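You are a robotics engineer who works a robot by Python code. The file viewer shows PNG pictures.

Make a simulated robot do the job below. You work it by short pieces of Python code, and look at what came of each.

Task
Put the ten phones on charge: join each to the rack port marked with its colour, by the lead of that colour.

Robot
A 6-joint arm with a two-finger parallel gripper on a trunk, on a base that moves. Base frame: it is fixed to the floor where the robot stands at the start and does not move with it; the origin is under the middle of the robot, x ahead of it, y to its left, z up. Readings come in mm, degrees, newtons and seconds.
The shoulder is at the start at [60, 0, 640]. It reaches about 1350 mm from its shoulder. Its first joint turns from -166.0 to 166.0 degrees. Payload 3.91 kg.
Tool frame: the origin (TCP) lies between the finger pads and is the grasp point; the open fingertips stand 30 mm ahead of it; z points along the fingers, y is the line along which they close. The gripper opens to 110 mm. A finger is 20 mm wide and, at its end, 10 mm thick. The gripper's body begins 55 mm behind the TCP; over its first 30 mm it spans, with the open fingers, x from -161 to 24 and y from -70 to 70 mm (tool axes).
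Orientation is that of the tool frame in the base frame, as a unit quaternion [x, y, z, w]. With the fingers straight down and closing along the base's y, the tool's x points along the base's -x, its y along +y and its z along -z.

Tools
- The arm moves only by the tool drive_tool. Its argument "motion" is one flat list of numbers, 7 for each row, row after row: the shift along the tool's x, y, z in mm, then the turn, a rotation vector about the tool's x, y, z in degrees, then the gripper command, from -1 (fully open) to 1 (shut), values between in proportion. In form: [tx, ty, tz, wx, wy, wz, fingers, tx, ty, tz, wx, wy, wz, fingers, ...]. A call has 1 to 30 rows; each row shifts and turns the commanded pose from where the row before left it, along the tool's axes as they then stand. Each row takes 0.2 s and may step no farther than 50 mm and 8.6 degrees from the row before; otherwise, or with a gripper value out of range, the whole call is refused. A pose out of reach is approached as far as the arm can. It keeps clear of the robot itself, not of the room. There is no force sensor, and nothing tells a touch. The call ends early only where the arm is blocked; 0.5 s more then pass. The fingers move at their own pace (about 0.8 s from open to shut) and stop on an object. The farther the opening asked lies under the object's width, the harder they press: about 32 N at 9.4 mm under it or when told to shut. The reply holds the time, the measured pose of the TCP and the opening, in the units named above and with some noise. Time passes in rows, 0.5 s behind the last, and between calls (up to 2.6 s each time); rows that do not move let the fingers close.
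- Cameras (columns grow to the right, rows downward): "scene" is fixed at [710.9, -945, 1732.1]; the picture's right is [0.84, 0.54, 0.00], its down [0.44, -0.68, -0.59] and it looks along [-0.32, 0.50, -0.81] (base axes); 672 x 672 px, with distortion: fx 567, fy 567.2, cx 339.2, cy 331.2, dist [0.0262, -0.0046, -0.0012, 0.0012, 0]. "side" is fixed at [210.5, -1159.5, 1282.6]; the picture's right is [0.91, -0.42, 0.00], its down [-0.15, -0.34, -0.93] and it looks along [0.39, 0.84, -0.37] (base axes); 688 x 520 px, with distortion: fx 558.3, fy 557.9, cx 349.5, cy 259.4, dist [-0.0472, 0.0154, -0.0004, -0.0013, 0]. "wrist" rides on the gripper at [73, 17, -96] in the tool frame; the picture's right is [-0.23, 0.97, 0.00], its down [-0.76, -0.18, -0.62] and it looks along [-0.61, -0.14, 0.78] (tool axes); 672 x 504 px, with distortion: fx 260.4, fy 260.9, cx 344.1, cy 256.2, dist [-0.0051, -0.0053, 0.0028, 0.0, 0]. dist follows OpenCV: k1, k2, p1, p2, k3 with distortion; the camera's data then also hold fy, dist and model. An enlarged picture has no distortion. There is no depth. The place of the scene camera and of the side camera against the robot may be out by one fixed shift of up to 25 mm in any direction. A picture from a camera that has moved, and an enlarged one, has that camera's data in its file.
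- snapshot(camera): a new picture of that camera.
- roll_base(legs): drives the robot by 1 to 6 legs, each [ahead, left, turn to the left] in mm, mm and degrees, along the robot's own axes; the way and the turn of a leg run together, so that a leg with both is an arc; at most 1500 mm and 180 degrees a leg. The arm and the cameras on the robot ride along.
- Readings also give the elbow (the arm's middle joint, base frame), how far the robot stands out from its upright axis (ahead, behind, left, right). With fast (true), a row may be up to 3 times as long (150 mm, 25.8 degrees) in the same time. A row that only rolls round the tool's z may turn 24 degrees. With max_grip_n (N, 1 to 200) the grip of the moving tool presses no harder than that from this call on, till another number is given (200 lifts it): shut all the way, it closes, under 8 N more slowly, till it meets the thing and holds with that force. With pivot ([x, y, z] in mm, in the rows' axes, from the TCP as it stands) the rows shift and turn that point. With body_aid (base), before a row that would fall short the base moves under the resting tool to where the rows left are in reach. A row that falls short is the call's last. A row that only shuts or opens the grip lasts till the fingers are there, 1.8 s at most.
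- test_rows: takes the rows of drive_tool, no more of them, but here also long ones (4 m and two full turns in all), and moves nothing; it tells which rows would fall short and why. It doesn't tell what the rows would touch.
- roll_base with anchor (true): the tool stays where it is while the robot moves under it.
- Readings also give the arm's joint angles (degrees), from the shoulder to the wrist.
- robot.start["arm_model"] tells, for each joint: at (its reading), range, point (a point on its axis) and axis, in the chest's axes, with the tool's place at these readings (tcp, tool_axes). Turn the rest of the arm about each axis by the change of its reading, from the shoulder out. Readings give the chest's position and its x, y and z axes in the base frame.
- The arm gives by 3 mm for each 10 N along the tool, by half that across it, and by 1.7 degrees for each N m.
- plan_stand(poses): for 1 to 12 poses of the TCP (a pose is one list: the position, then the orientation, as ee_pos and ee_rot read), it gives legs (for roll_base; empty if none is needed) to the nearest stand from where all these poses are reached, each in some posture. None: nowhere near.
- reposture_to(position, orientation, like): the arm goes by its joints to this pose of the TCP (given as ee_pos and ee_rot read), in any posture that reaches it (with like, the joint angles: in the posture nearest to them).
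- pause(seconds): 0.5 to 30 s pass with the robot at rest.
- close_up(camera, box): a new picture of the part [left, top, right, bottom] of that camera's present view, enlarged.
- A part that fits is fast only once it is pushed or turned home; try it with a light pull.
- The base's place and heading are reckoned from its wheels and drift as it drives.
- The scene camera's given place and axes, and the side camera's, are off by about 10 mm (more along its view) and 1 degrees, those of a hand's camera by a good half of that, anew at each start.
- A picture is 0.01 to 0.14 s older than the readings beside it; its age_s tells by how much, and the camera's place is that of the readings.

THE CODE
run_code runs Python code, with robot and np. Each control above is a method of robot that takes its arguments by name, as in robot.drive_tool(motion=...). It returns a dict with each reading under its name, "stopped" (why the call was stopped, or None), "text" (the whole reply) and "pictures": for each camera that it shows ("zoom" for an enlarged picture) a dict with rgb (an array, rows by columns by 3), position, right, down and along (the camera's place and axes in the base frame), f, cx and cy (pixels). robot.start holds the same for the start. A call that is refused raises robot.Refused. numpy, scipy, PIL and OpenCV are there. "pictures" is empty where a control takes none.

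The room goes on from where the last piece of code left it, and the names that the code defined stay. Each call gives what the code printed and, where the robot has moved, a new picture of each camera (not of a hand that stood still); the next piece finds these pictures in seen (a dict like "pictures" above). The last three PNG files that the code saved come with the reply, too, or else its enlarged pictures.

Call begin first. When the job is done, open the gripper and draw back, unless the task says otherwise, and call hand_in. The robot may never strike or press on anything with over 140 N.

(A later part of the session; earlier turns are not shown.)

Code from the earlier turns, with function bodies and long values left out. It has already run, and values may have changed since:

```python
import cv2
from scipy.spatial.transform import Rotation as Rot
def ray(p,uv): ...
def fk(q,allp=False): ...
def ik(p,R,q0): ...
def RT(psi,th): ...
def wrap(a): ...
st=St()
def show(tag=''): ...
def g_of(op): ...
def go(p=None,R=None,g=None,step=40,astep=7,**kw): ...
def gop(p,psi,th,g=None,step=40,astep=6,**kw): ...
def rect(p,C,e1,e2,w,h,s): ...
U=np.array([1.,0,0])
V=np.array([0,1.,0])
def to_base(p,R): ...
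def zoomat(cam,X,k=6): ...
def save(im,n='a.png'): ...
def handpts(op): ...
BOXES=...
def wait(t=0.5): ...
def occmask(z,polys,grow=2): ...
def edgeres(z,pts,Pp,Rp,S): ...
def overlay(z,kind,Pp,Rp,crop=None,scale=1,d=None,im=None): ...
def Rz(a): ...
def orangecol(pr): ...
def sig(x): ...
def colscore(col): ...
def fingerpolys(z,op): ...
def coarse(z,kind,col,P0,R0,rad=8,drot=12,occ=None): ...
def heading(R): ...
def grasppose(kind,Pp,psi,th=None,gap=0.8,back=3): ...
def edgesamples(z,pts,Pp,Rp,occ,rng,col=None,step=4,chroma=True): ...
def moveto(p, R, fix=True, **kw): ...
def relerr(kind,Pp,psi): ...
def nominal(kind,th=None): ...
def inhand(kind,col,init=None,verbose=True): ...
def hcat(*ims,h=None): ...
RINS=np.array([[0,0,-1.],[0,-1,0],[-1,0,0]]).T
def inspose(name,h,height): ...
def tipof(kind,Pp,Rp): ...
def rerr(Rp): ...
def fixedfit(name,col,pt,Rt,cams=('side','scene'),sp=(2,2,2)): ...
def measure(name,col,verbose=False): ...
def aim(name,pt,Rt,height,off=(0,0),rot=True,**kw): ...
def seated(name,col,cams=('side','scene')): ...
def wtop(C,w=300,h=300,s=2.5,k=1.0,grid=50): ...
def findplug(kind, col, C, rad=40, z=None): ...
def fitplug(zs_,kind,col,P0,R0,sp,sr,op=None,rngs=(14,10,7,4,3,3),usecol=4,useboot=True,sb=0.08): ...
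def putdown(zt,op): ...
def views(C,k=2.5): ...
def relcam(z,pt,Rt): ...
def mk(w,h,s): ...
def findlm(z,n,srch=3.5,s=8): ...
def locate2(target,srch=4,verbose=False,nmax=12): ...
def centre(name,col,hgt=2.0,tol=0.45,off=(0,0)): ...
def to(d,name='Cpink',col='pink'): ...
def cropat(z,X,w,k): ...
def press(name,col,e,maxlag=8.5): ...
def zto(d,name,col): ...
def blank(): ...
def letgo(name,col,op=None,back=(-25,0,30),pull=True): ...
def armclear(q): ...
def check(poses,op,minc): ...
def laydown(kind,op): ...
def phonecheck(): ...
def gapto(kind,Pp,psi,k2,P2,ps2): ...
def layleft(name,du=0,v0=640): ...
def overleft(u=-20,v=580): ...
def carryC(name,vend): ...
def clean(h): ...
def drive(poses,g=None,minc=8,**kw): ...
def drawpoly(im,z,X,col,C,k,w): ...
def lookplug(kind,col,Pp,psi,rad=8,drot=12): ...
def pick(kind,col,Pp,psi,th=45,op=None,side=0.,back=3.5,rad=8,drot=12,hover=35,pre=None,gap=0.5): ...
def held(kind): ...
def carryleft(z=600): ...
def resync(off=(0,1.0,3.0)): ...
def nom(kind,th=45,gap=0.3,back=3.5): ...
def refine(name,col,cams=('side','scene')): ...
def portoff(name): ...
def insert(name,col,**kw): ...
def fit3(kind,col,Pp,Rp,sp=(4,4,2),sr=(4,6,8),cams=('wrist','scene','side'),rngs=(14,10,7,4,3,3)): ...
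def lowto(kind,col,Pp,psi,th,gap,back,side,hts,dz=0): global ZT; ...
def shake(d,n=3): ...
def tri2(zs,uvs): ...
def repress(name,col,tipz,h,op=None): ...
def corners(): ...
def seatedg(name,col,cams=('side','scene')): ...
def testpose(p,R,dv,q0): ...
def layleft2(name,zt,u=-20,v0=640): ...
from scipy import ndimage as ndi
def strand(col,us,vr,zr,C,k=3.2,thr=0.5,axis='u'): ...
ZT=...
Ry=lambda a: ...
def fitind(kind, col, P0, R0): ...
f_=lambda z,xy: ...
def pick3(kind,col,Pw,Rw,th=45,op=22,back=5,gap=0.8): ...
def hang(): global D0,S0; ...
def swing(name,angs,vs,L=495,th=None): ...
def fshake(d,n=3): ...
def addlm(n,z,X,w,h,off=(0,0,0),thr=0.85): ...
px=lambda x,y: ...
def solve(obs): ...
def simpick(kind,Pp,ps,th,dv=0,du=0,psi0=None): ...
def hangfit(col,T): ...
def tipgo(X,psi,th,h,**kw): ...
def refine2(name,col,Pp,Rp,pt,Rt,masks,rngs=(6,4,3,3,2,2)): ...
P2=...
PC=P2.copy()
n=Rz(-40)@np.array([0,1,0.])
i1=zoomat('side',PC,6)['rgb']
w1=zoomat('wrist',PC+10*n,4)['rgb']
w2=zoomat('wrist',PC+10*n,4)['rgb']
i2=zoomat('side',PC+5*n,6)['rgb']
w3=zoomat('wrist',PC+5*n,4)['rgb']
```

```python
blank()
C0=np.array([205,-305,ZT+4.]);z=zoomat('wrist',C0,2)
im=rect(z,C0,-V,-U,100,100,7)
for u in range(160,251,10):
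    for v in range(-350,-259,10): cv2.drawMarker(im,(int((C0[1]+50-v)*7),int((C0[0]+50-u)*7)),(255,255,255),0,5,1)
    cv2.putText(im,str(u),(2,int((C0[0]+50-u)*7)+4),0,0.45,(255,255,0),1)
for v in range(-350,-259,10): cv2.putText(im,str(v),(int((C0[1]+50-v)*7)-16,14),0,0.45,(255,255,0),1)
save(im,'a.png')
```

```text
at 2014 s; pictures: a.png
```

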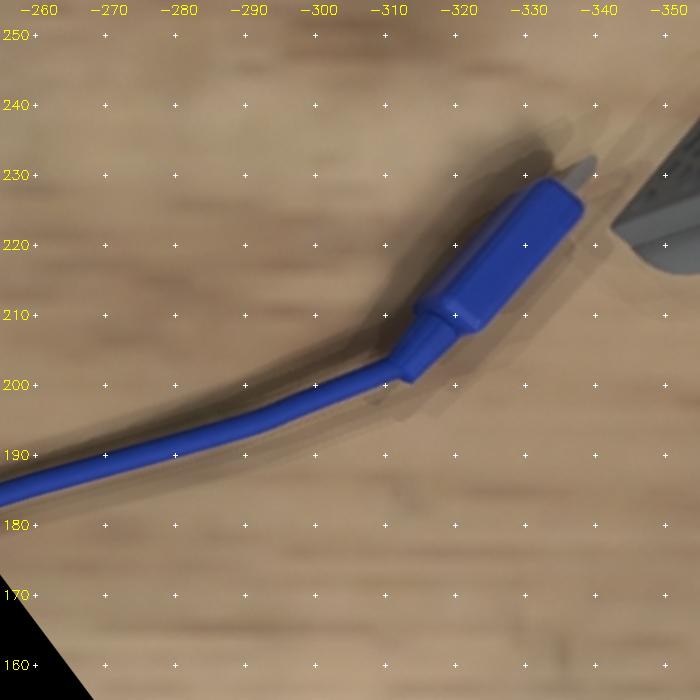

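```python
blank()
go(g=g_of(16));tipgo([193.5,-282],-73,0,30);wait()
go(st.cp+[0,0,-(st.p[2]-30-ZT)+7]+np.r_[np.array([192.5,-283])-st.p[:2],0],step=8,minc=-5);wait();print(st.p[2]-30-ZT,st.p-st.cp)
go(st.cp+[0,0,-(st.p[2]-30-ZT)+1.6],step=3,minc=-5);wait();print(st.p[2]-30-ZT,st.p-st.cp)
w1=zoomat('wrist',np.array([192,-283,ZT]),4)['rgb']
go(g=g_of(0.5),minc=-5);wait(0.8);print('op',st.op)
go(st.cp+[0,0,65],step=6,minc=-5);wait(2);show()
save(w1,'b.png');save(views(np.array([203,-310,ZT+35]),6),'a.png')
```

```text
6.237193338882051 [-0.65 -1.11 -2.16]
1.771415545645553 [-2.49 -1.7  -1.98]
op 1.9
 p [ 192.84 -284.51   55.06] ang [-72.76  -0.2   -0.01] op 1.9 q [21.7  5.   0.  97.5  0.1 77.4 57.1] err [-0.74 -0.81 -1.49] stopped None
at 2026 s; pictures: scene, wrist, side, b.png, a.png
```

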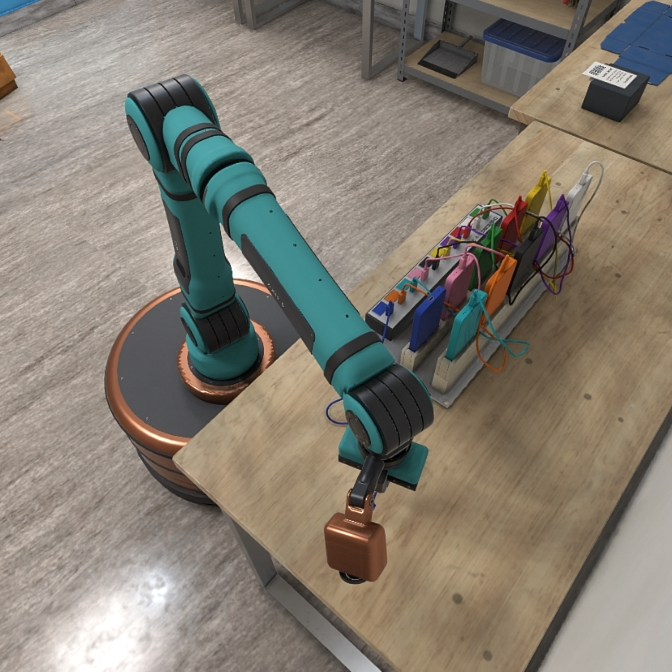

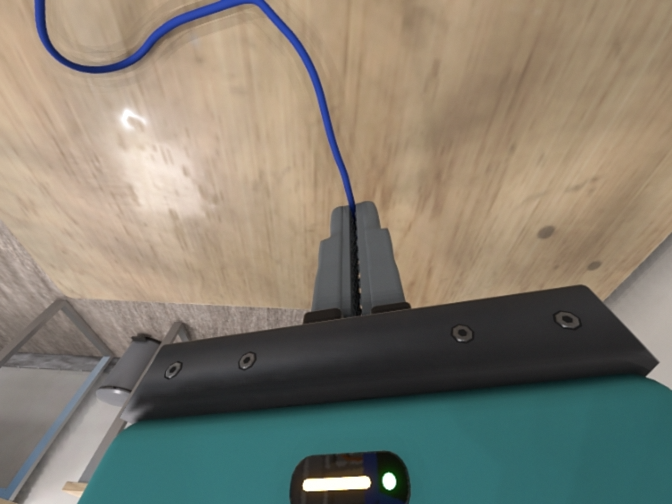

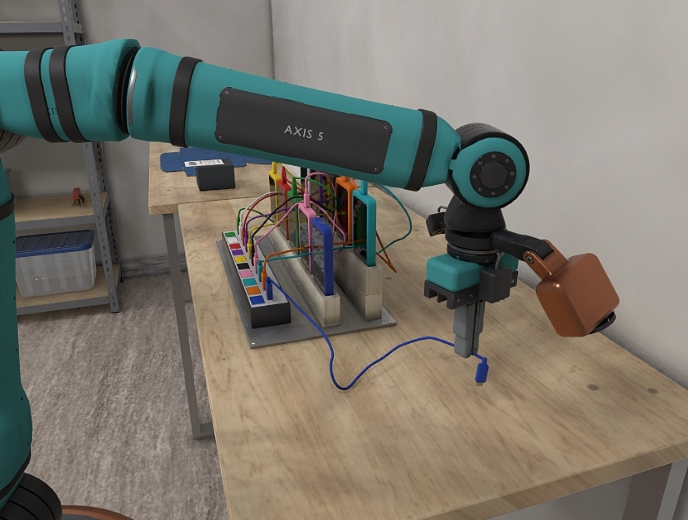

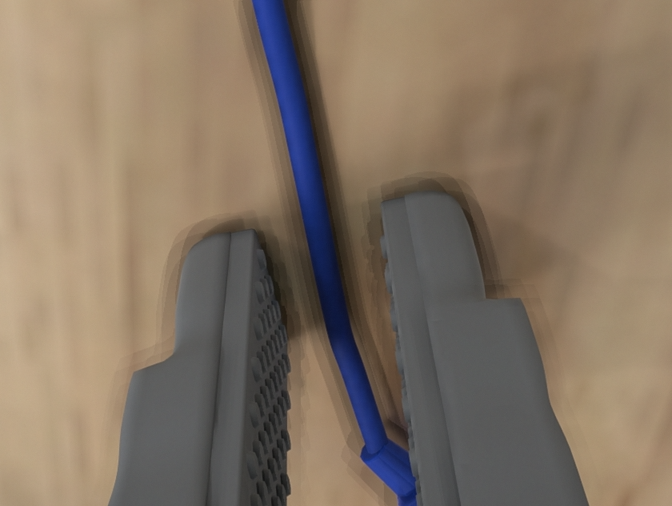

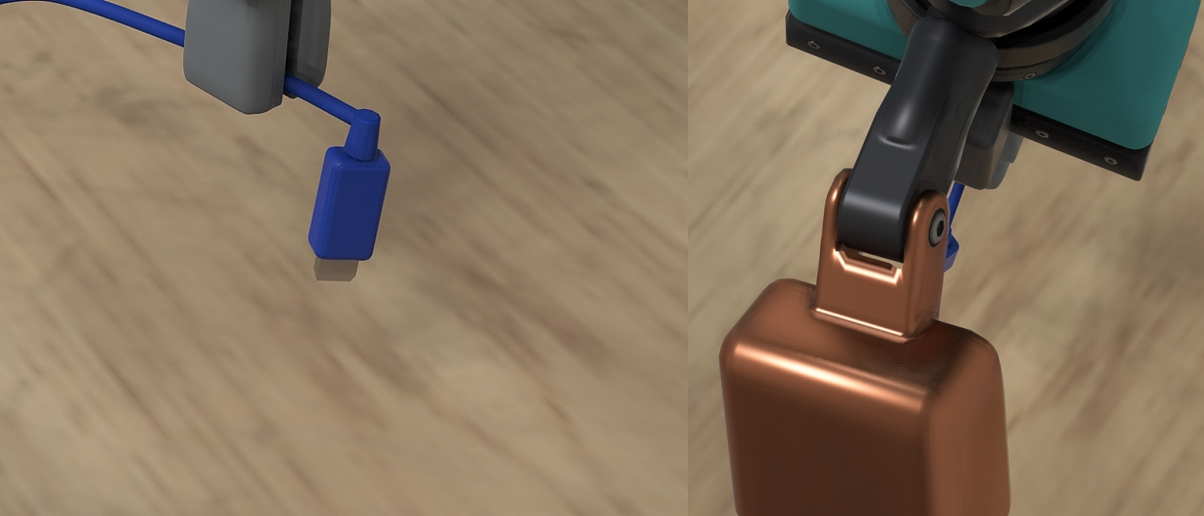

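```python
blank()
z=zoomat('side',np.array([203,-310,ZT+35]),6)
o,d=ray(z,np.array([350,205.]));t=(-314-o[1])/d[1];P0=o+t*d;print(P0,'view dir',np.degrees(np.arctan2(d[1],d[0])))
res=[]
for a in (30,50,70,90,110):
    P2,R2,info=fitplug([z],'C','blue',P0,Rz(a)@RINS,np.array([3,3,3.]),np.array([15,3,3.]),None,rngs=(14,10,7,4,3),usecol=4)
    print(a,P2,'normal %.0f'%np.degrees(np.arctan2(-R2[1,2],-R2[0,2])),R2[:,0],info['n'],info['med'],tipof('C',P2,R2)[2]-ZT);res.append(overlay(z,'C',P2,R2,crop=200,scale=1.5))
save(np.hstack(res),'a.png')
```

```text
[ 201.02 -314.      8.42] view dir 56.23313894638139
30 [ 201.32 -312.88    8.07] normal 69 [-0.05  0.09 -0.99] 131 0.27 31.871753441151807
50 [ 201.94 -311.94    7.46] normal 76 [-0.08  0.04 -1.  ] 136 0.17 31.238296375853686
70 [ 201.93 -311.96    7.48] normal 76 [-0.09  0.04 -1.  ] 135 0.16 31.263066009512286
90 [ 201.96 -311.93    7.46] normal 77 [-0.09  0.04 -1.  ] 135 0.15 31.240681078132038
110 [ 202.01 -311.84    7.4 ] normal 77 [-0.09  0.04 -1.  ] 135 0.14 31.18117715718199
at 2026 s; pictures: a.png
```

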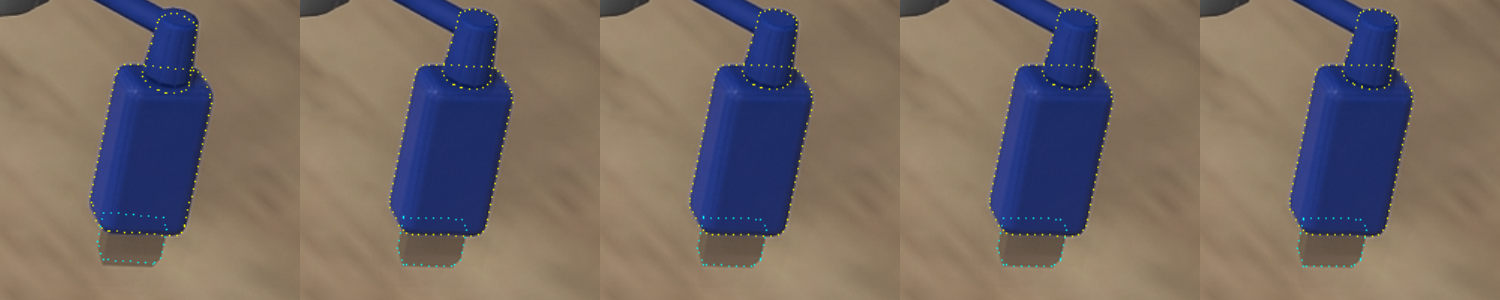

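```python
blank()
d=Rz(77)@np.array([1,0,0.])
go(st.cp+[0,0,-30]-d*25,step=5,minc=0);wait(1)
p=st.cp+[0,0,-2]
poses=[(p+d*40*np.sin(a)+[0,0,-35*(1-np.cos(a))],st.cR) for a in np.radians(np.arange(0,81,8))]
drive(poses,minc=0);wait();print(st.p[2]-30-ZT)
i1=zoomat('side',np.array([205,-315,ZT+5]),6)['rgb']
go(st.cp+Rz(165)@np.array([45,0,0.]),step=5,minc=0);wait()
i2=zoomat('side',np.array([185,-305,ZT+5]),6)['rgb']
save(np.hstack([i1,i2]),'a.png');show()
```

```text
4.434962437151697
 p [ 151.73 -259.77   -8.16] ang [-72.75  -0.08  -0.11] op 1.9 q [ 20.3   1.9   0.  107.6   0.1  70.4  58.5] err [-1.62 -1.74 -3.8 ] stopped None
at 2035 s; pictures: scene, wrist, side, a.png
```

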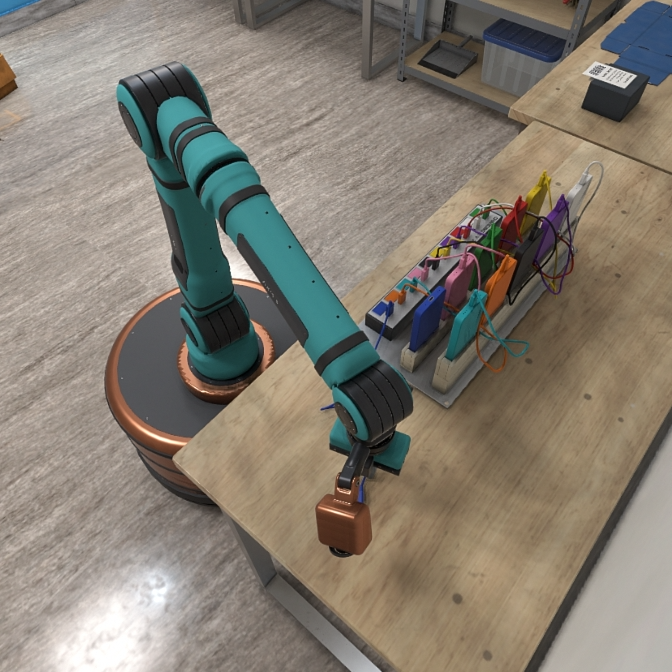

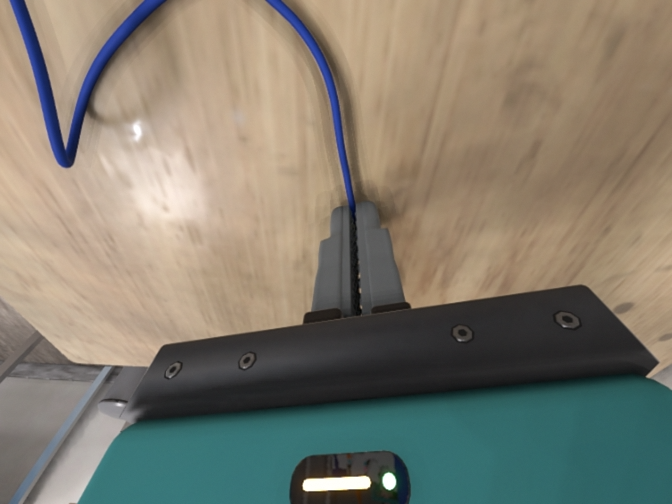

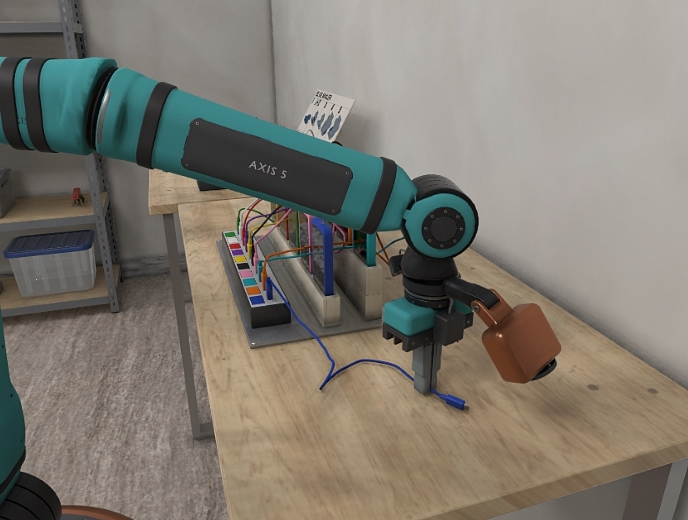

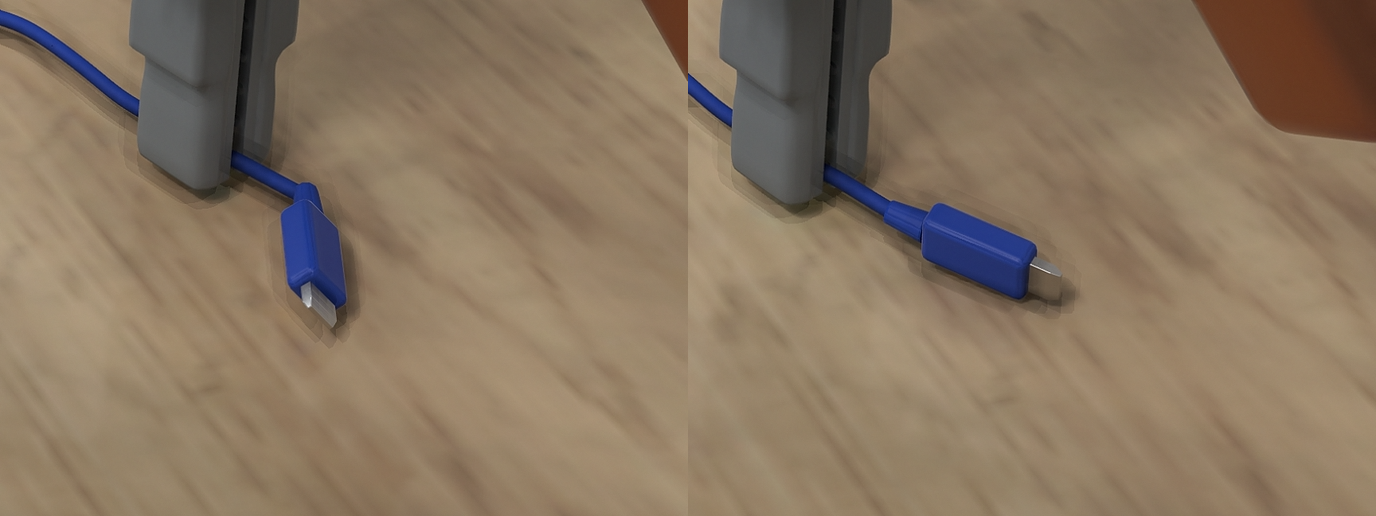

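```python
blank()
go(st.cp+[10,-25,55],step=5,minc=0);wait(2);show()
X=st.p+st.R@np.array([-30,0,30.])+[0,0,-19]
z=zoomat('side',X,6)
def blobc(z,k=25):
    m=colscore('blue')(z['rgb'])>128;m=cv2.morphologyEx(m.astype(np.uint8),cv2.MORPH_OPEN,cv2.getStructuringElement(cv2.MORPH_ELLIPSE,(k,k)))
    j,i=ndi.center_of_mass(m);return np.array([i,j])
def sidefit(X,angs=(0,30,60,90,120,150)):
    z=zoomat('side',X,6);o,d=ray(z,blobc(z)+[0,3]);P0=o+(X[1]-o[1])/d[1]*d;res=[]
    for a in angs:
        P2,R2,info=fitplug([z],'C','blue',P0,Rz(a)@RINS,np.array([3,3,3.]),np.array([15,4,4.]),None,rngs=(14,10,7,4,3),usecol=4)
        print(a,P2,'normal %.0f'%np.degrees(np.arctan2(-R2[1,2],-R2[0,2])),R2[:,0],info['n'],info['med'],'tip %.1f'%(tipof('C',P2,R2)[2]-ZT));res.append(overlay(z,'C',P2,R2,crop=180,scale=1.5))
    return np.hstack(res)
save(sidefit(X),'a.png');print(X,st.p[2]-30-ZT)
```

```text
p [ 162.88 -284.18   46.62] ang [-72.78  -0.24  -0.06] op 1.9 q [ 22.4   2.3   0.  101.3   0.1  76.3  56.4] err [-0.48 -1.14 -4.01] stopped None
0 [ 170.54 -312.76    3.08] normal 16 [-0.09  0.02 -1.  ] 114 0.13 tip 26.9
30 [ 170.71 -312.32    1.68] normal 74 [-0.06  0.07 -1.  ] 133 0.19 tip 25.5
60 [ 171.23 -311.46    1.07] normal 77 [-0.07  0.04 -1.  ] 136 0.15 tip 24.8
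90 [ 171.26 -311.41    1.04] normal 77 [-0.08  0.04 -1.  ] 136 0.15 tip 24.8
120 [ 171.31 -311.34    0.99] normal 78 [-0.08  0.04 -1.  ] 136 0.14 tip 24.8
150 [ 170.26 -313.16    2.82] normal -168 [ 0.04  0.21 -0.98] 97 0.24 tip 27.0
[ 171.69 -312.72   -2.51] 58.819799551106215
at 2040 s; pictures: scene, wrist, side, a.png
```

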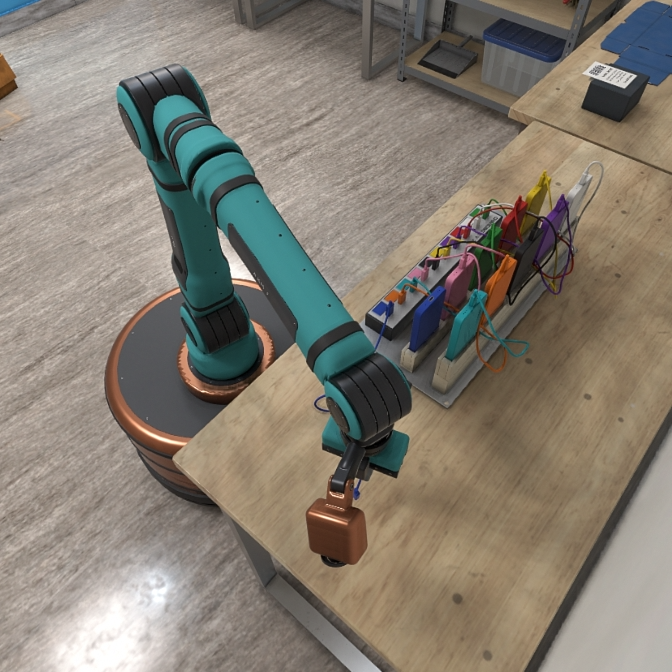

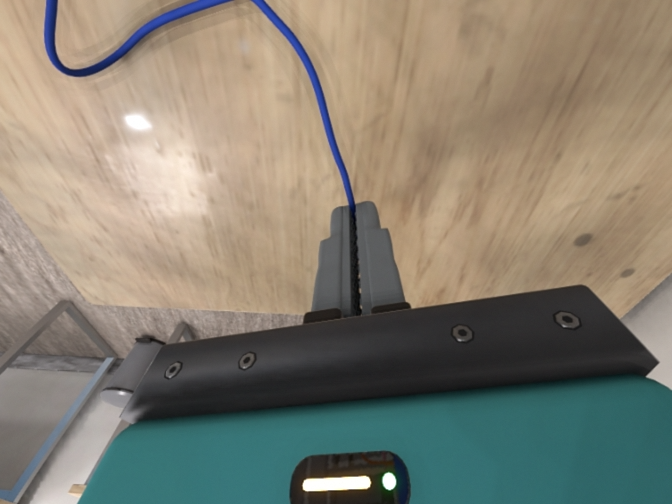

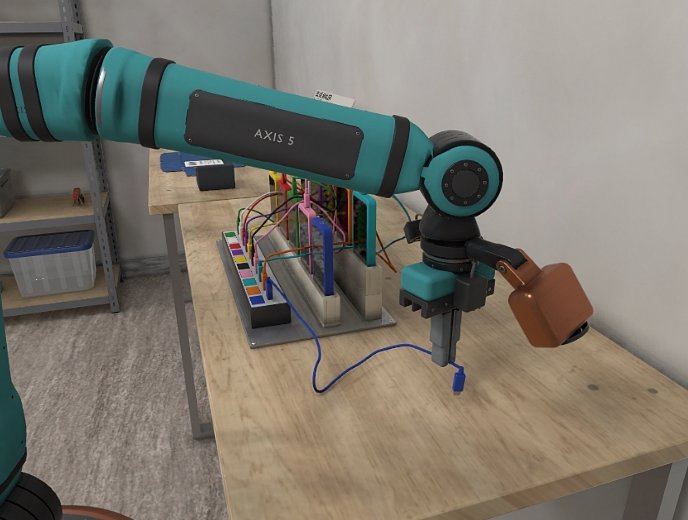

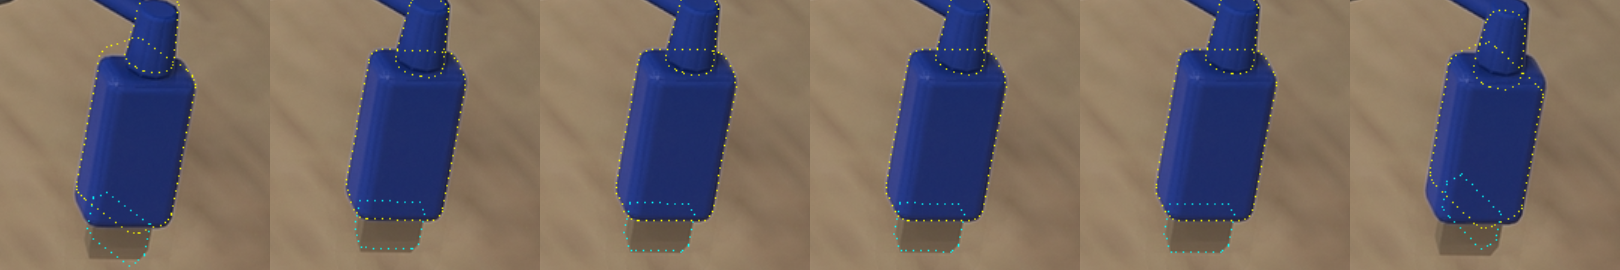

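```python
blank()
d=Rz(77)@np.array([1,0,0.])
go(st.cp+[0,0,-16]-d*35,step=5,minc=0);wait(1)
p=st.cp.copy()
go(p+d*26+[0,0,-12],step=3,minc=0);go(p+d*50+[0,0,-24],step=3,minc=0);go(p+d*62+[0,0,-31],step=3,minc=0);wait();print(st.p[2]-30-ZT)
X=st.p+st.R@np.array([-30,0,30.])-d*17
i1=cropat(zoomat('side',X,6),X,260,2)
ax=Rz(-73)@np.array([1,0,0.]);piv=st.cp+st.cR@np.array([0,0,28.]);poses=[]
for a in np.arange(5,41,5):
    Q=Rot.from_rotvec(ax*np.radians(a)).as_matrix();poses.append((piv+Q@(st.cp-piv),Q@st.cR))
drive(poses,minc=0);wait()
i2=cropat(zoomat('side',X,6),X,260,2);save(np.hstack([i1,i2]),'a.png');print(st.p,st.q,(handpts(st.op)@st.R.T+st.p)[:,2].min()-ZT)
```

```text
13.212577677987568
[ 151.75 -262.92   -4.81] [ 28.8  -6.8   0.  121.8  40.   39.6  24.6] 8.593548163294486
at 2052 s; pictures: scene, wrist, side, a.png
```

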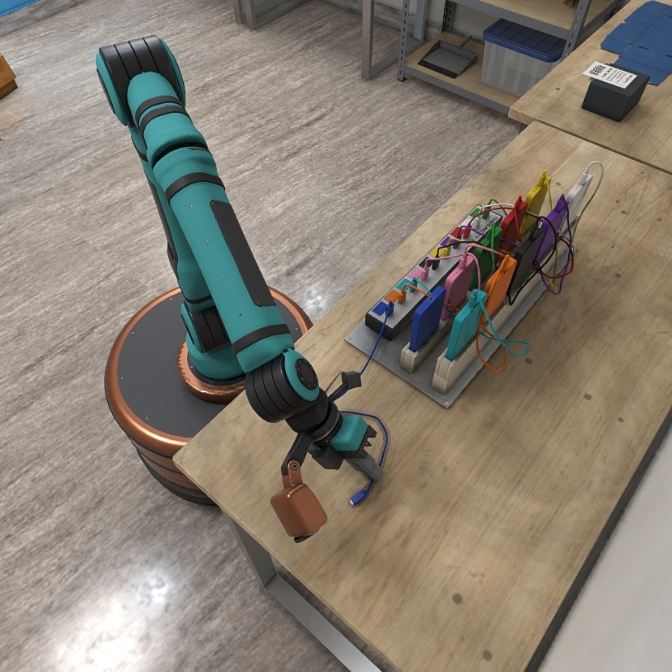

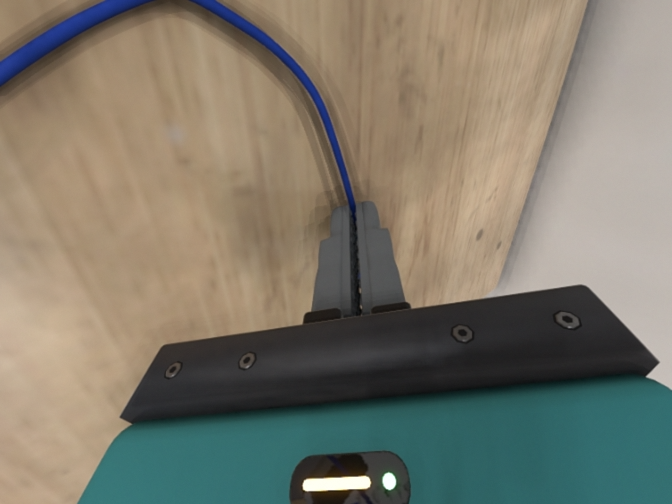

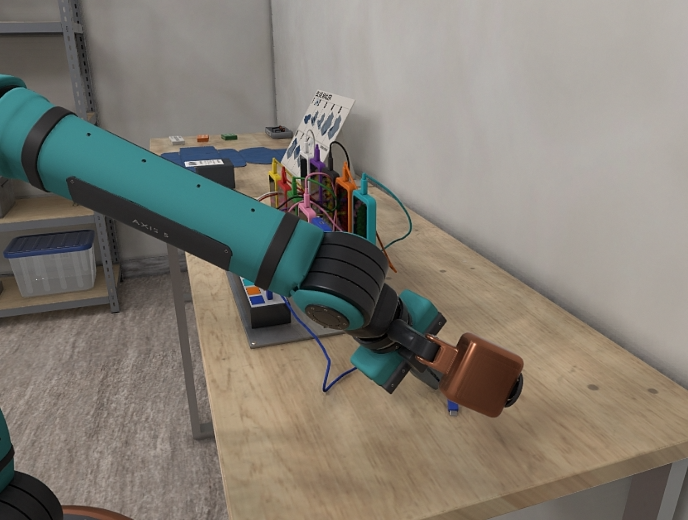

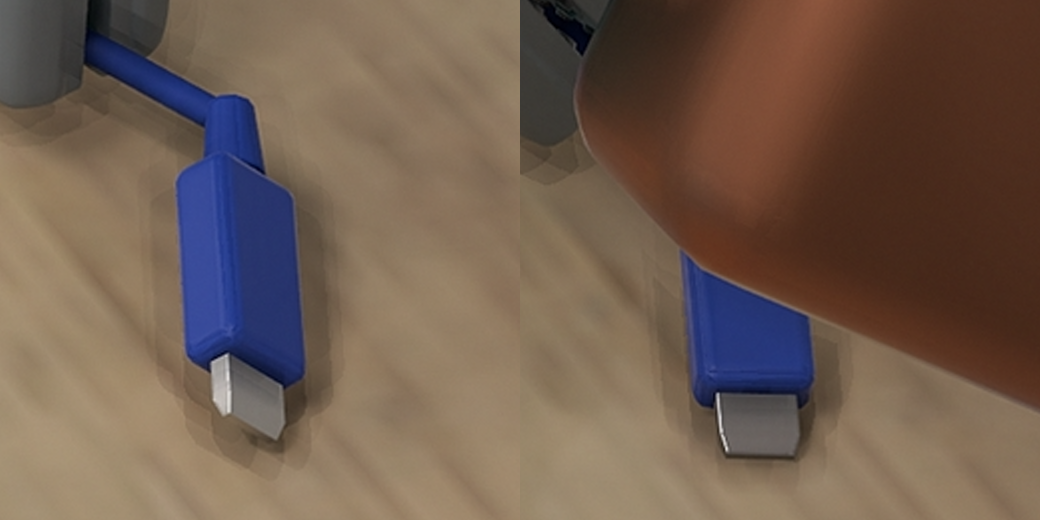

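```python
blank()
go(st.cp+[0,0,-3],step=2,minc=0);go(g=g_of(7),minc=0);wait()
go(st.cp-st.cR[:,2]*30,step=5,minc=0);go(st.cp+[0,0,60],step=15,minc=0);wait()
go(np.array([140,-280,130.]),RT(-73,0),g=g_of(19));st.psi=-73;wait();show()
save(views(np.array([160,-310,ZT]),6),'a.png')
```

```text
p [ 138.27 -281.81  126.55] ang [-73.24   0.13  -0.24] op 18.9 q [22.7 -0.5  0.  96.1 -0.2 84.4 56.7] err [-1.73 -1.81 -3.45] stopped None
at 2060 s; pictures: scene, wrist, side, a.png
```

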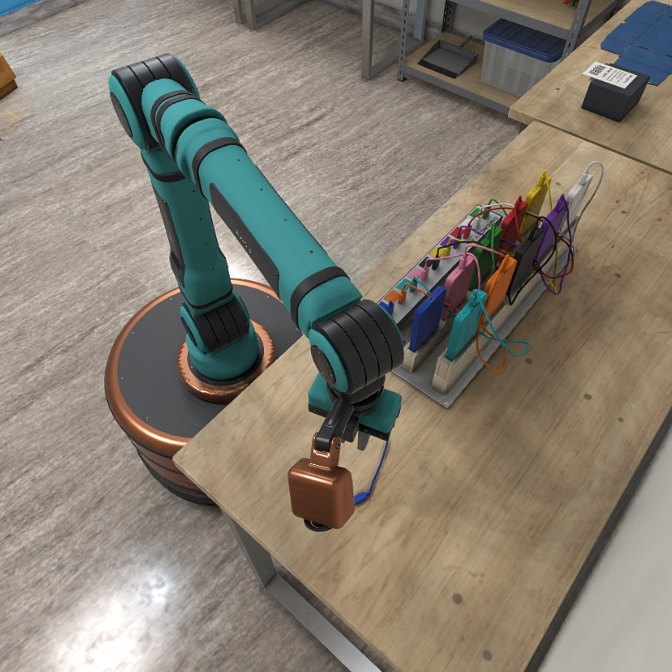

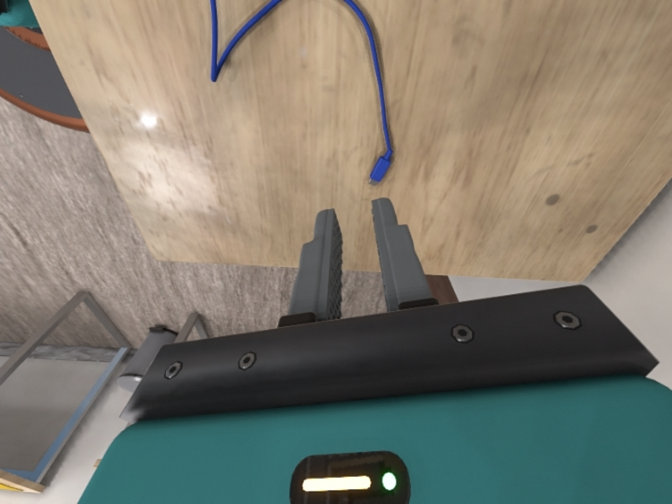

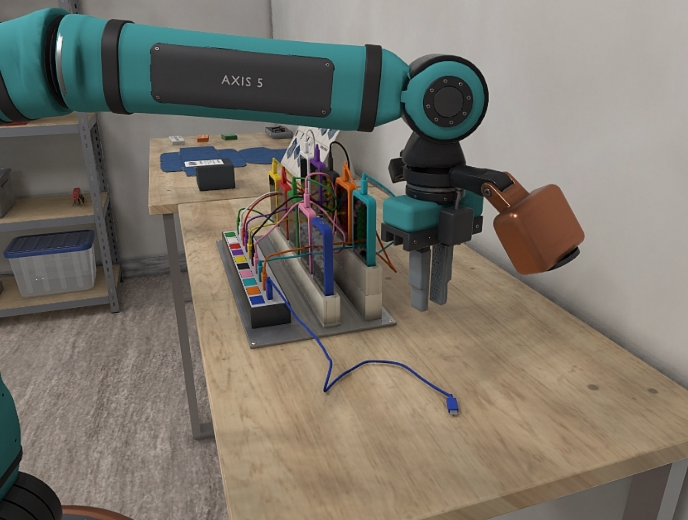

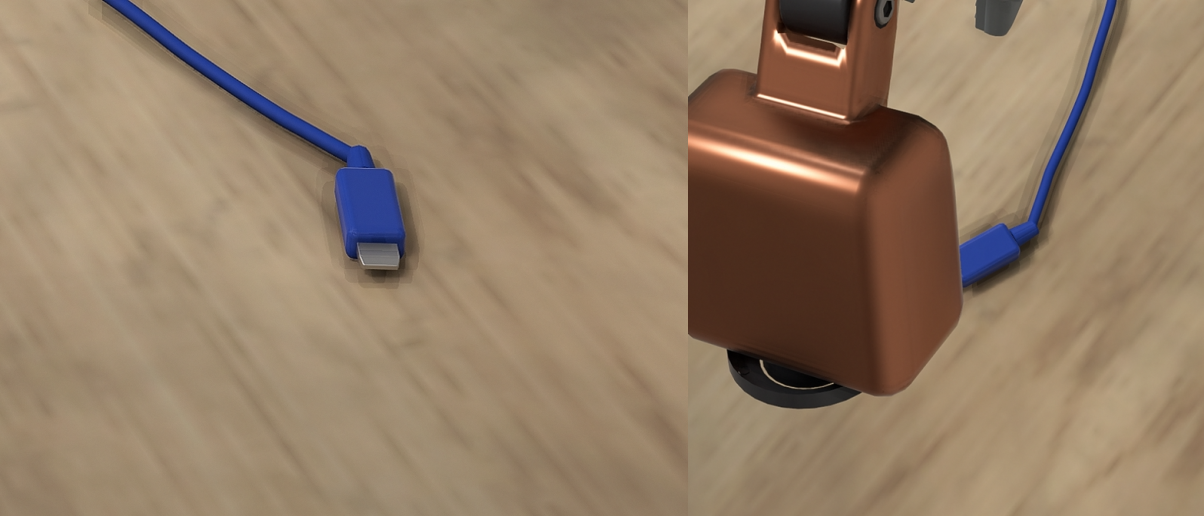

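```python
blank()
Pp,ps=findplug('C','blue',[163,-305],25);Pp,ps,im=lookplug('C','blue',Pp,wrap(ps));save(im,'a.png')
for a in (ps,-100,-90,-80): simpick('C',Pp,a,45)
```

```text
find C blue [ 168.5 -302.   -38.2] 248 0.72
look C blue [ 168.39 -302.59  -38.34] psi -111.2 score 0.66 141 0.2 bias -0.08
0 45 [ 10.  10.   0. 106. -43.  84. 120.] True (np.float64(23.28755749018532), 'back')
0 45 [  9.   7.   0. 109. -46.  76. 114.] True (np.float64(14.917317322253695), 'front')
0 45 [  9.   4.   0. 113. -49.  70. 108.] True (np.float64(13.180630218140834), 'front')
0 45 [  9.   1.   0. 116. -51.  62. 102.] True (np.float64(15.107936113595656), 'front')
at 2060 s; pictures: a.png
```

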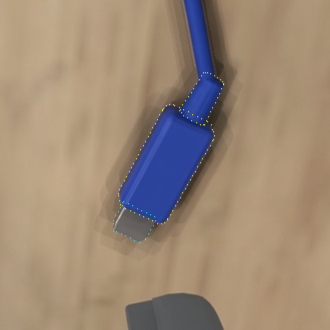

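```python
blank()
print(BOXES,st.armc)
q=st.q.copy()
for f in np.linspace(0,1,10)[1:]:
    p,R=grasppose('C',Pp,-73+(ps+73)*f,45*f,0.5,5);q,ok=ik(*to_base(p+[0,0,100*(1-f)],R),q)
_,_,pts=fk(q,True);pts=(pts-st.Tt)@st.TR;print(pts.round(0),p)
a=np.cross(pts[4]-pts[3],R[:,2]);a/=np.linalg.norm(a);print('axis',a)
# housing as cylinder r=62, half length 65
e1=np.cross(a,[0,0,1.]);e1/=np.linalg.norm(e1);e2=np.cross(a,e1)
H=np.array([pts[4]+s*65*a+62*(np.cos(t)*e1+np.sin(t)*e2) for s in(-1,0,1) for t in np.linspace(0,6.28,36)])
print('max v of housing',H[H[:,1].argmax()])
for n,(lo,hi) in BOXES.items(): print(n,np.linalg.norm(np.maximum(np.maximum(np.array(lo)-H,H-np.array(hi)),0),axis=1).min().round(0))
```

```text
{'table': ([-113, -453, -80], [486, 783, -42.2]), 'plate': ([-47, -81, -80], [190, 422, -38.2]), 'strip': ([-35, -28, -80], [21, 370, 0]), 'front': ([76, -62, -80], [97, 404, 121.8]), 'back': ([146, -62, -80], [167, 404, 161.8]), 'wall': ([490, -2000, -900], [600, 2000, 2000]), 'table2': ([-200, 790, -80], [490, 2000, -32.2]), 'stand': ([255, 835, -80], [490, 1300, 240]), 'printer': ([-60, 895, -80], [80, 1100, 60])} 0
[[-429. -110. -402.]
 [-429. -110. -252.]
 [-285. -118.  325.]
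 [-107. -129.  291.]
 [ 228. -149.  131.]
 [ 210. -196.   82.]] [ 175.39 -284.55  -13.77]
axis [-0.25  0.75 -0.61]
max v of housing [229.35 -59.71 134.68]
table 85.0
plate 103.0
strip 185.0
front 69.0
back 17.0
wall 186.0
table2 866.0
stand 895.0
printer 969.0
at 2060 s; pictures: a.png
```

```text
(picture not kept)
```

```python
blank()
p,R=grasppose('C',Pp,ps,45,0.5,5)
gop(p+[-15,-45,60],ps,45,step=15);gop(p+[0,0,35],ps,45,step=8);wait();show()
save(views(np.array([190,-70,150.]),3),'a.png')
```

```text
p [ 173.69 -285.83   20.15] ang [-110.92   44.74   -0.17] op 18.9 q [  9.5   7.9   0.  104.  -42.3  86.1 117.6] err [-1.71 -1.28 -1.08] stopped None
at 2065 s; pictures: scene, wrist, side, a.png
```

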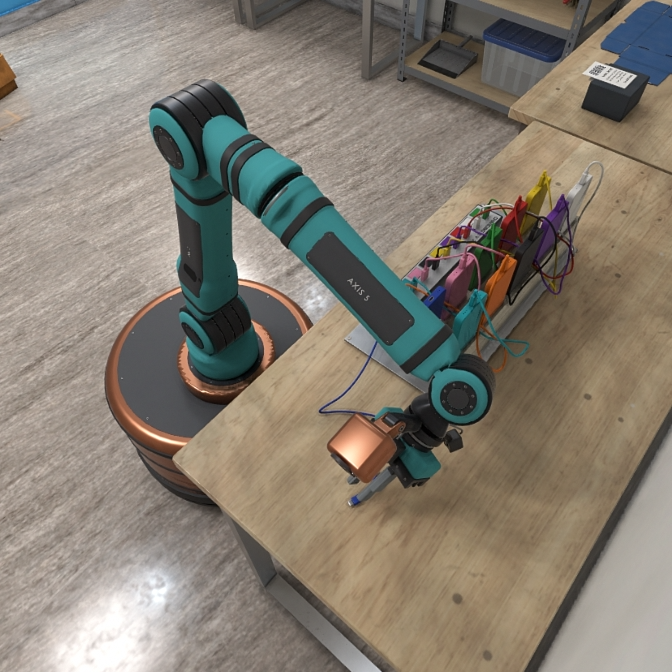

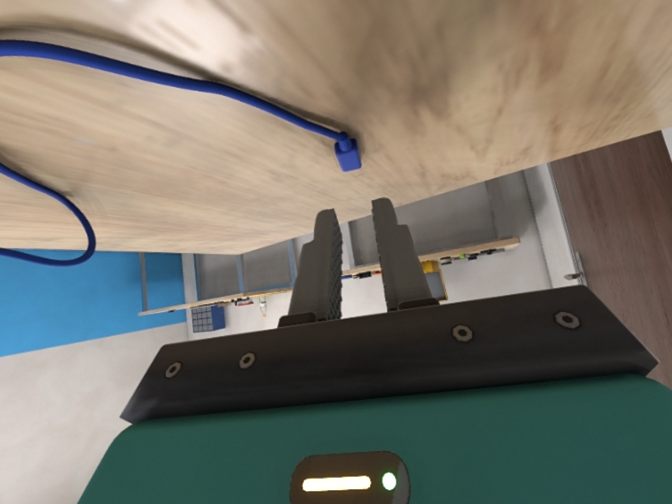

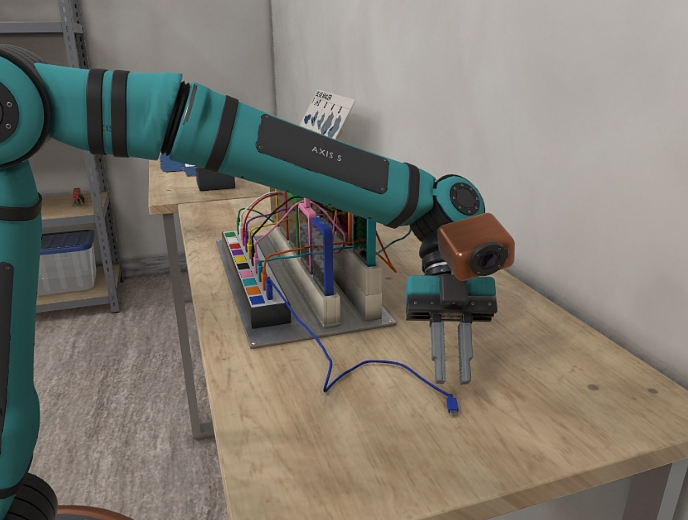

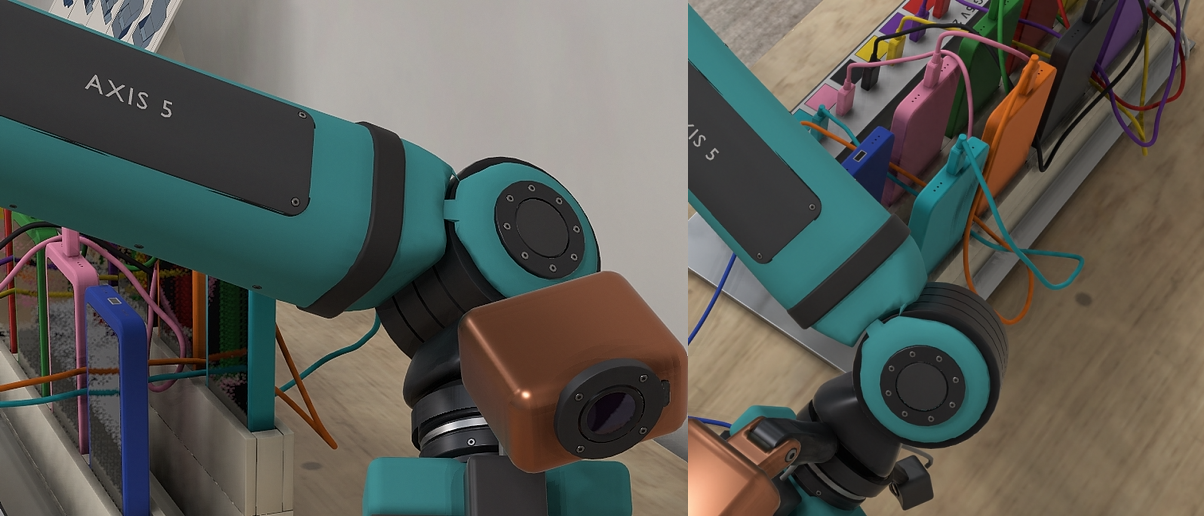

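```python
blank()
im=pick('C','blue',Pp,ps,th=45,back=4.8,gap=0.6);save(im,'a.png');show();corners()
```

```text
look C blue [ 168.61 -306.04  -38.26] psi -111.4 score 0.56 101 0.15 bias 0.02
look C blue [ 166.41 -308.5   -38.1 ] psi -111.1 score 0.47 88 0.26 bias 0.08
look C blue [ 167.24 -304.5   -38.17] psi -112.4 score 0.00 79 0.42 bias -0.13
  to go [-2.64 -0.37 -0.63] give 1.1
  opening 11.2
  in hand [-2.12 -0.01  0.  ] [-0.13 -0.36 -0.63]
 p [ 173.12 -290.05   -1.71] ang [-111.52   45.32    0.06] op 11.2 q [  9.8   8.8   0.  105.6 -42.9  84.4 119.6] err [-2.23 -1.01  0.02] stopped None
finger corners in plug frame [[11.3, -0.0, 10.9], [-2.9, -0.0, -3.2]]
at 2071 s; pictures: scene, wrist, side, a.png
```

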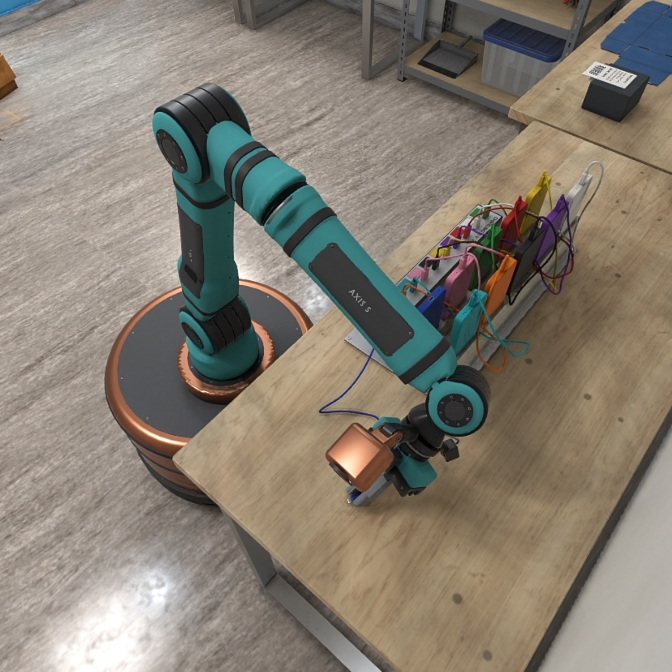

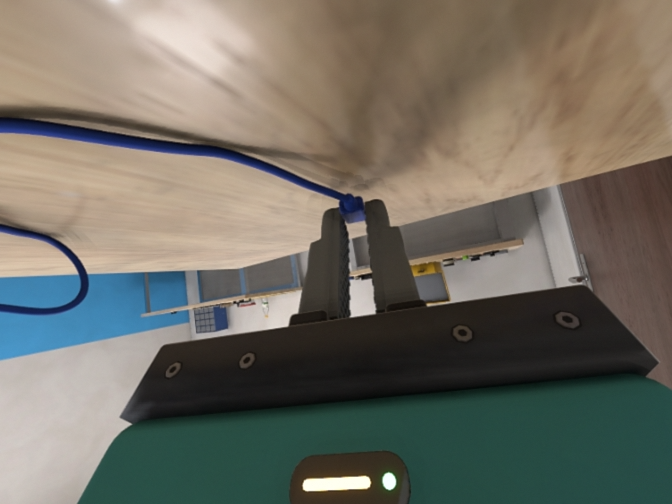

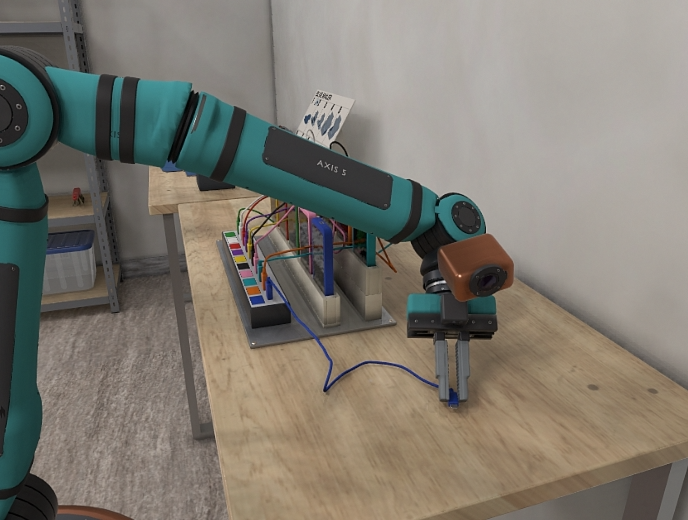

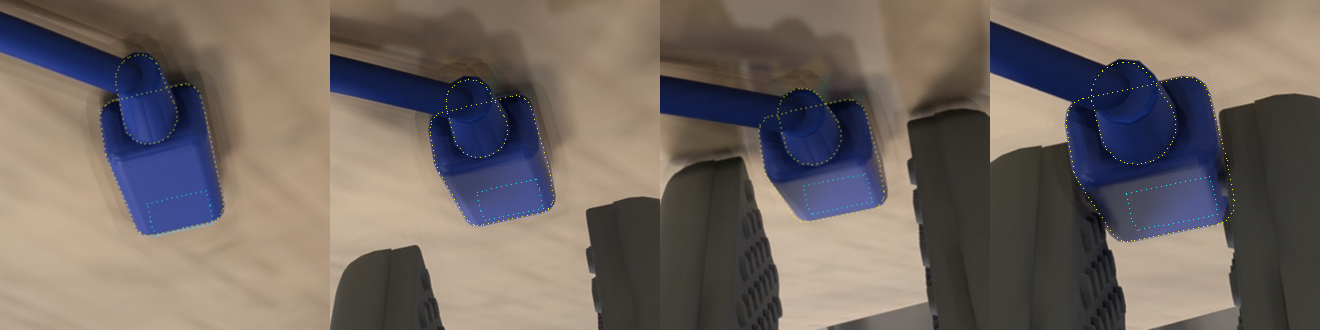

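```python
blank()
gop([160,-310,80],-108,45,step=12);gop([90,-250,270],-45,45,step=15);gop([30,-170,350],45,30,step=15);wait();held('C');show()
save(views(np.array([50,-120,120.]),2.0),'a.png')
```

```text
p [  30.34 -169.41  348.1 ] ang [44.96 29.76  0.04] op 11.2 q [ 24.8 -14.9   0.   89.1  26.4  91.3 -59.6] err [ 0.34  0.59 -1.9 ] stopped None
at 2082 s; pictures: scene, wrist, side, a.png
```

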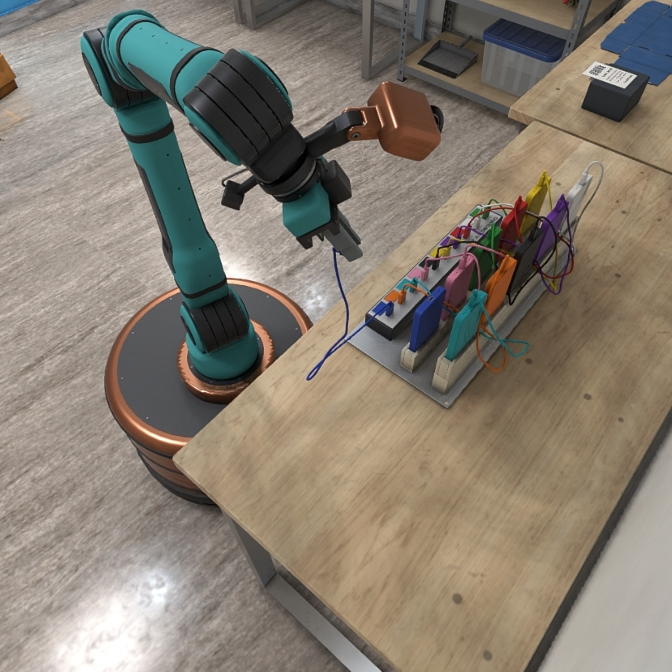

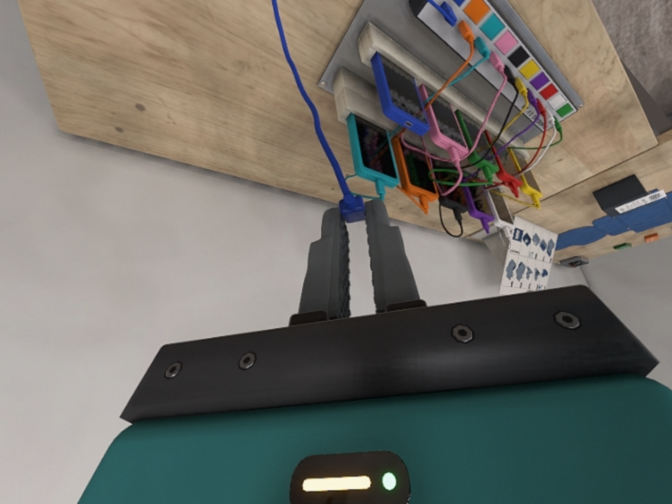

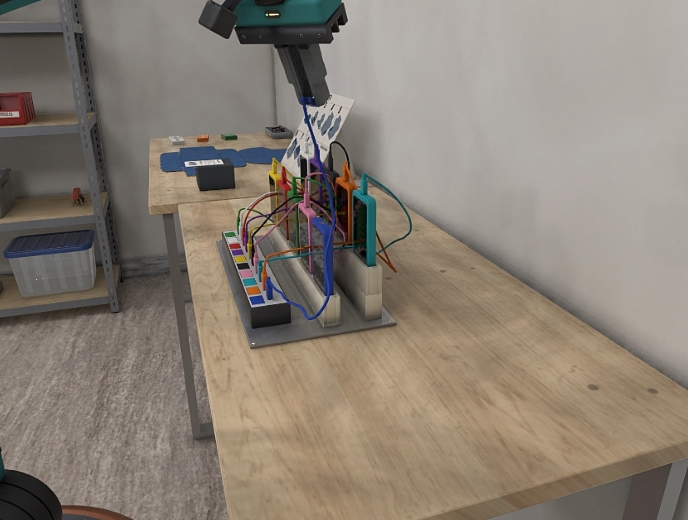

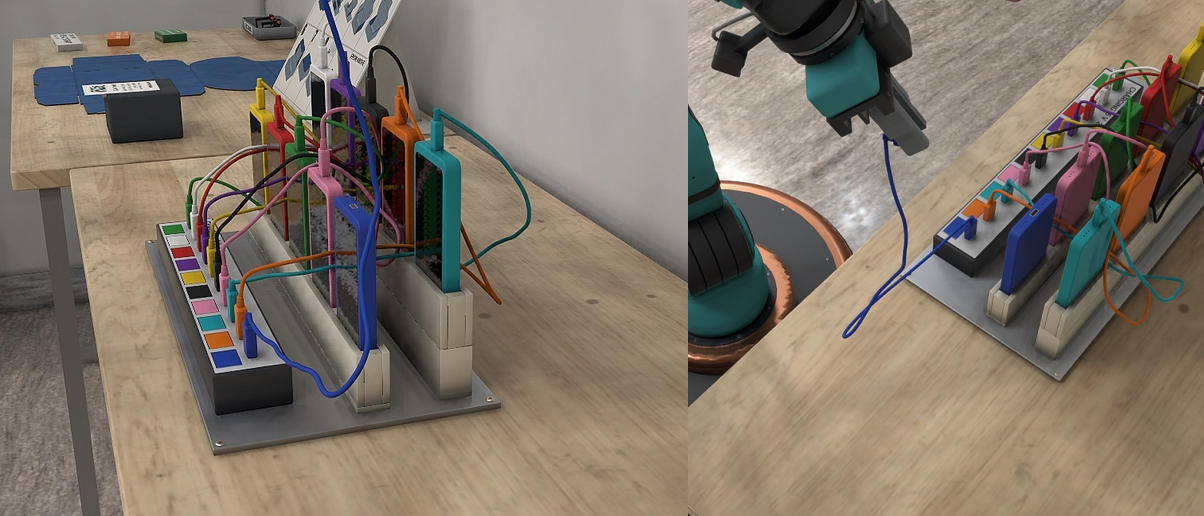

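```python
blank()
gop([40,-140,315],100,10,step=12);gop([45,-100,285],140,-15,step=12);gop([52,-50,245],172,-42,step=12)
p,R=inspose('Cblue',st.h,45);print(p);gop(p,180,-45,step=10);wait();held('C');show()
save(views(np.array([70,-40,100.]),2.5),'a.png')
```

```text
[ 61.02 -12.96 202.18]
 p [ 61.5  -13.93 200.88] ang [180.   -44.67   0.12] op 11.2 q [  -9.8  -23.     0.   114.2  -15.6   46.2 -157.6] err [ 0.48 -0.97 -1.29] stopped None
at 2091 s; pictures: scene, wrist, side, a.png
```

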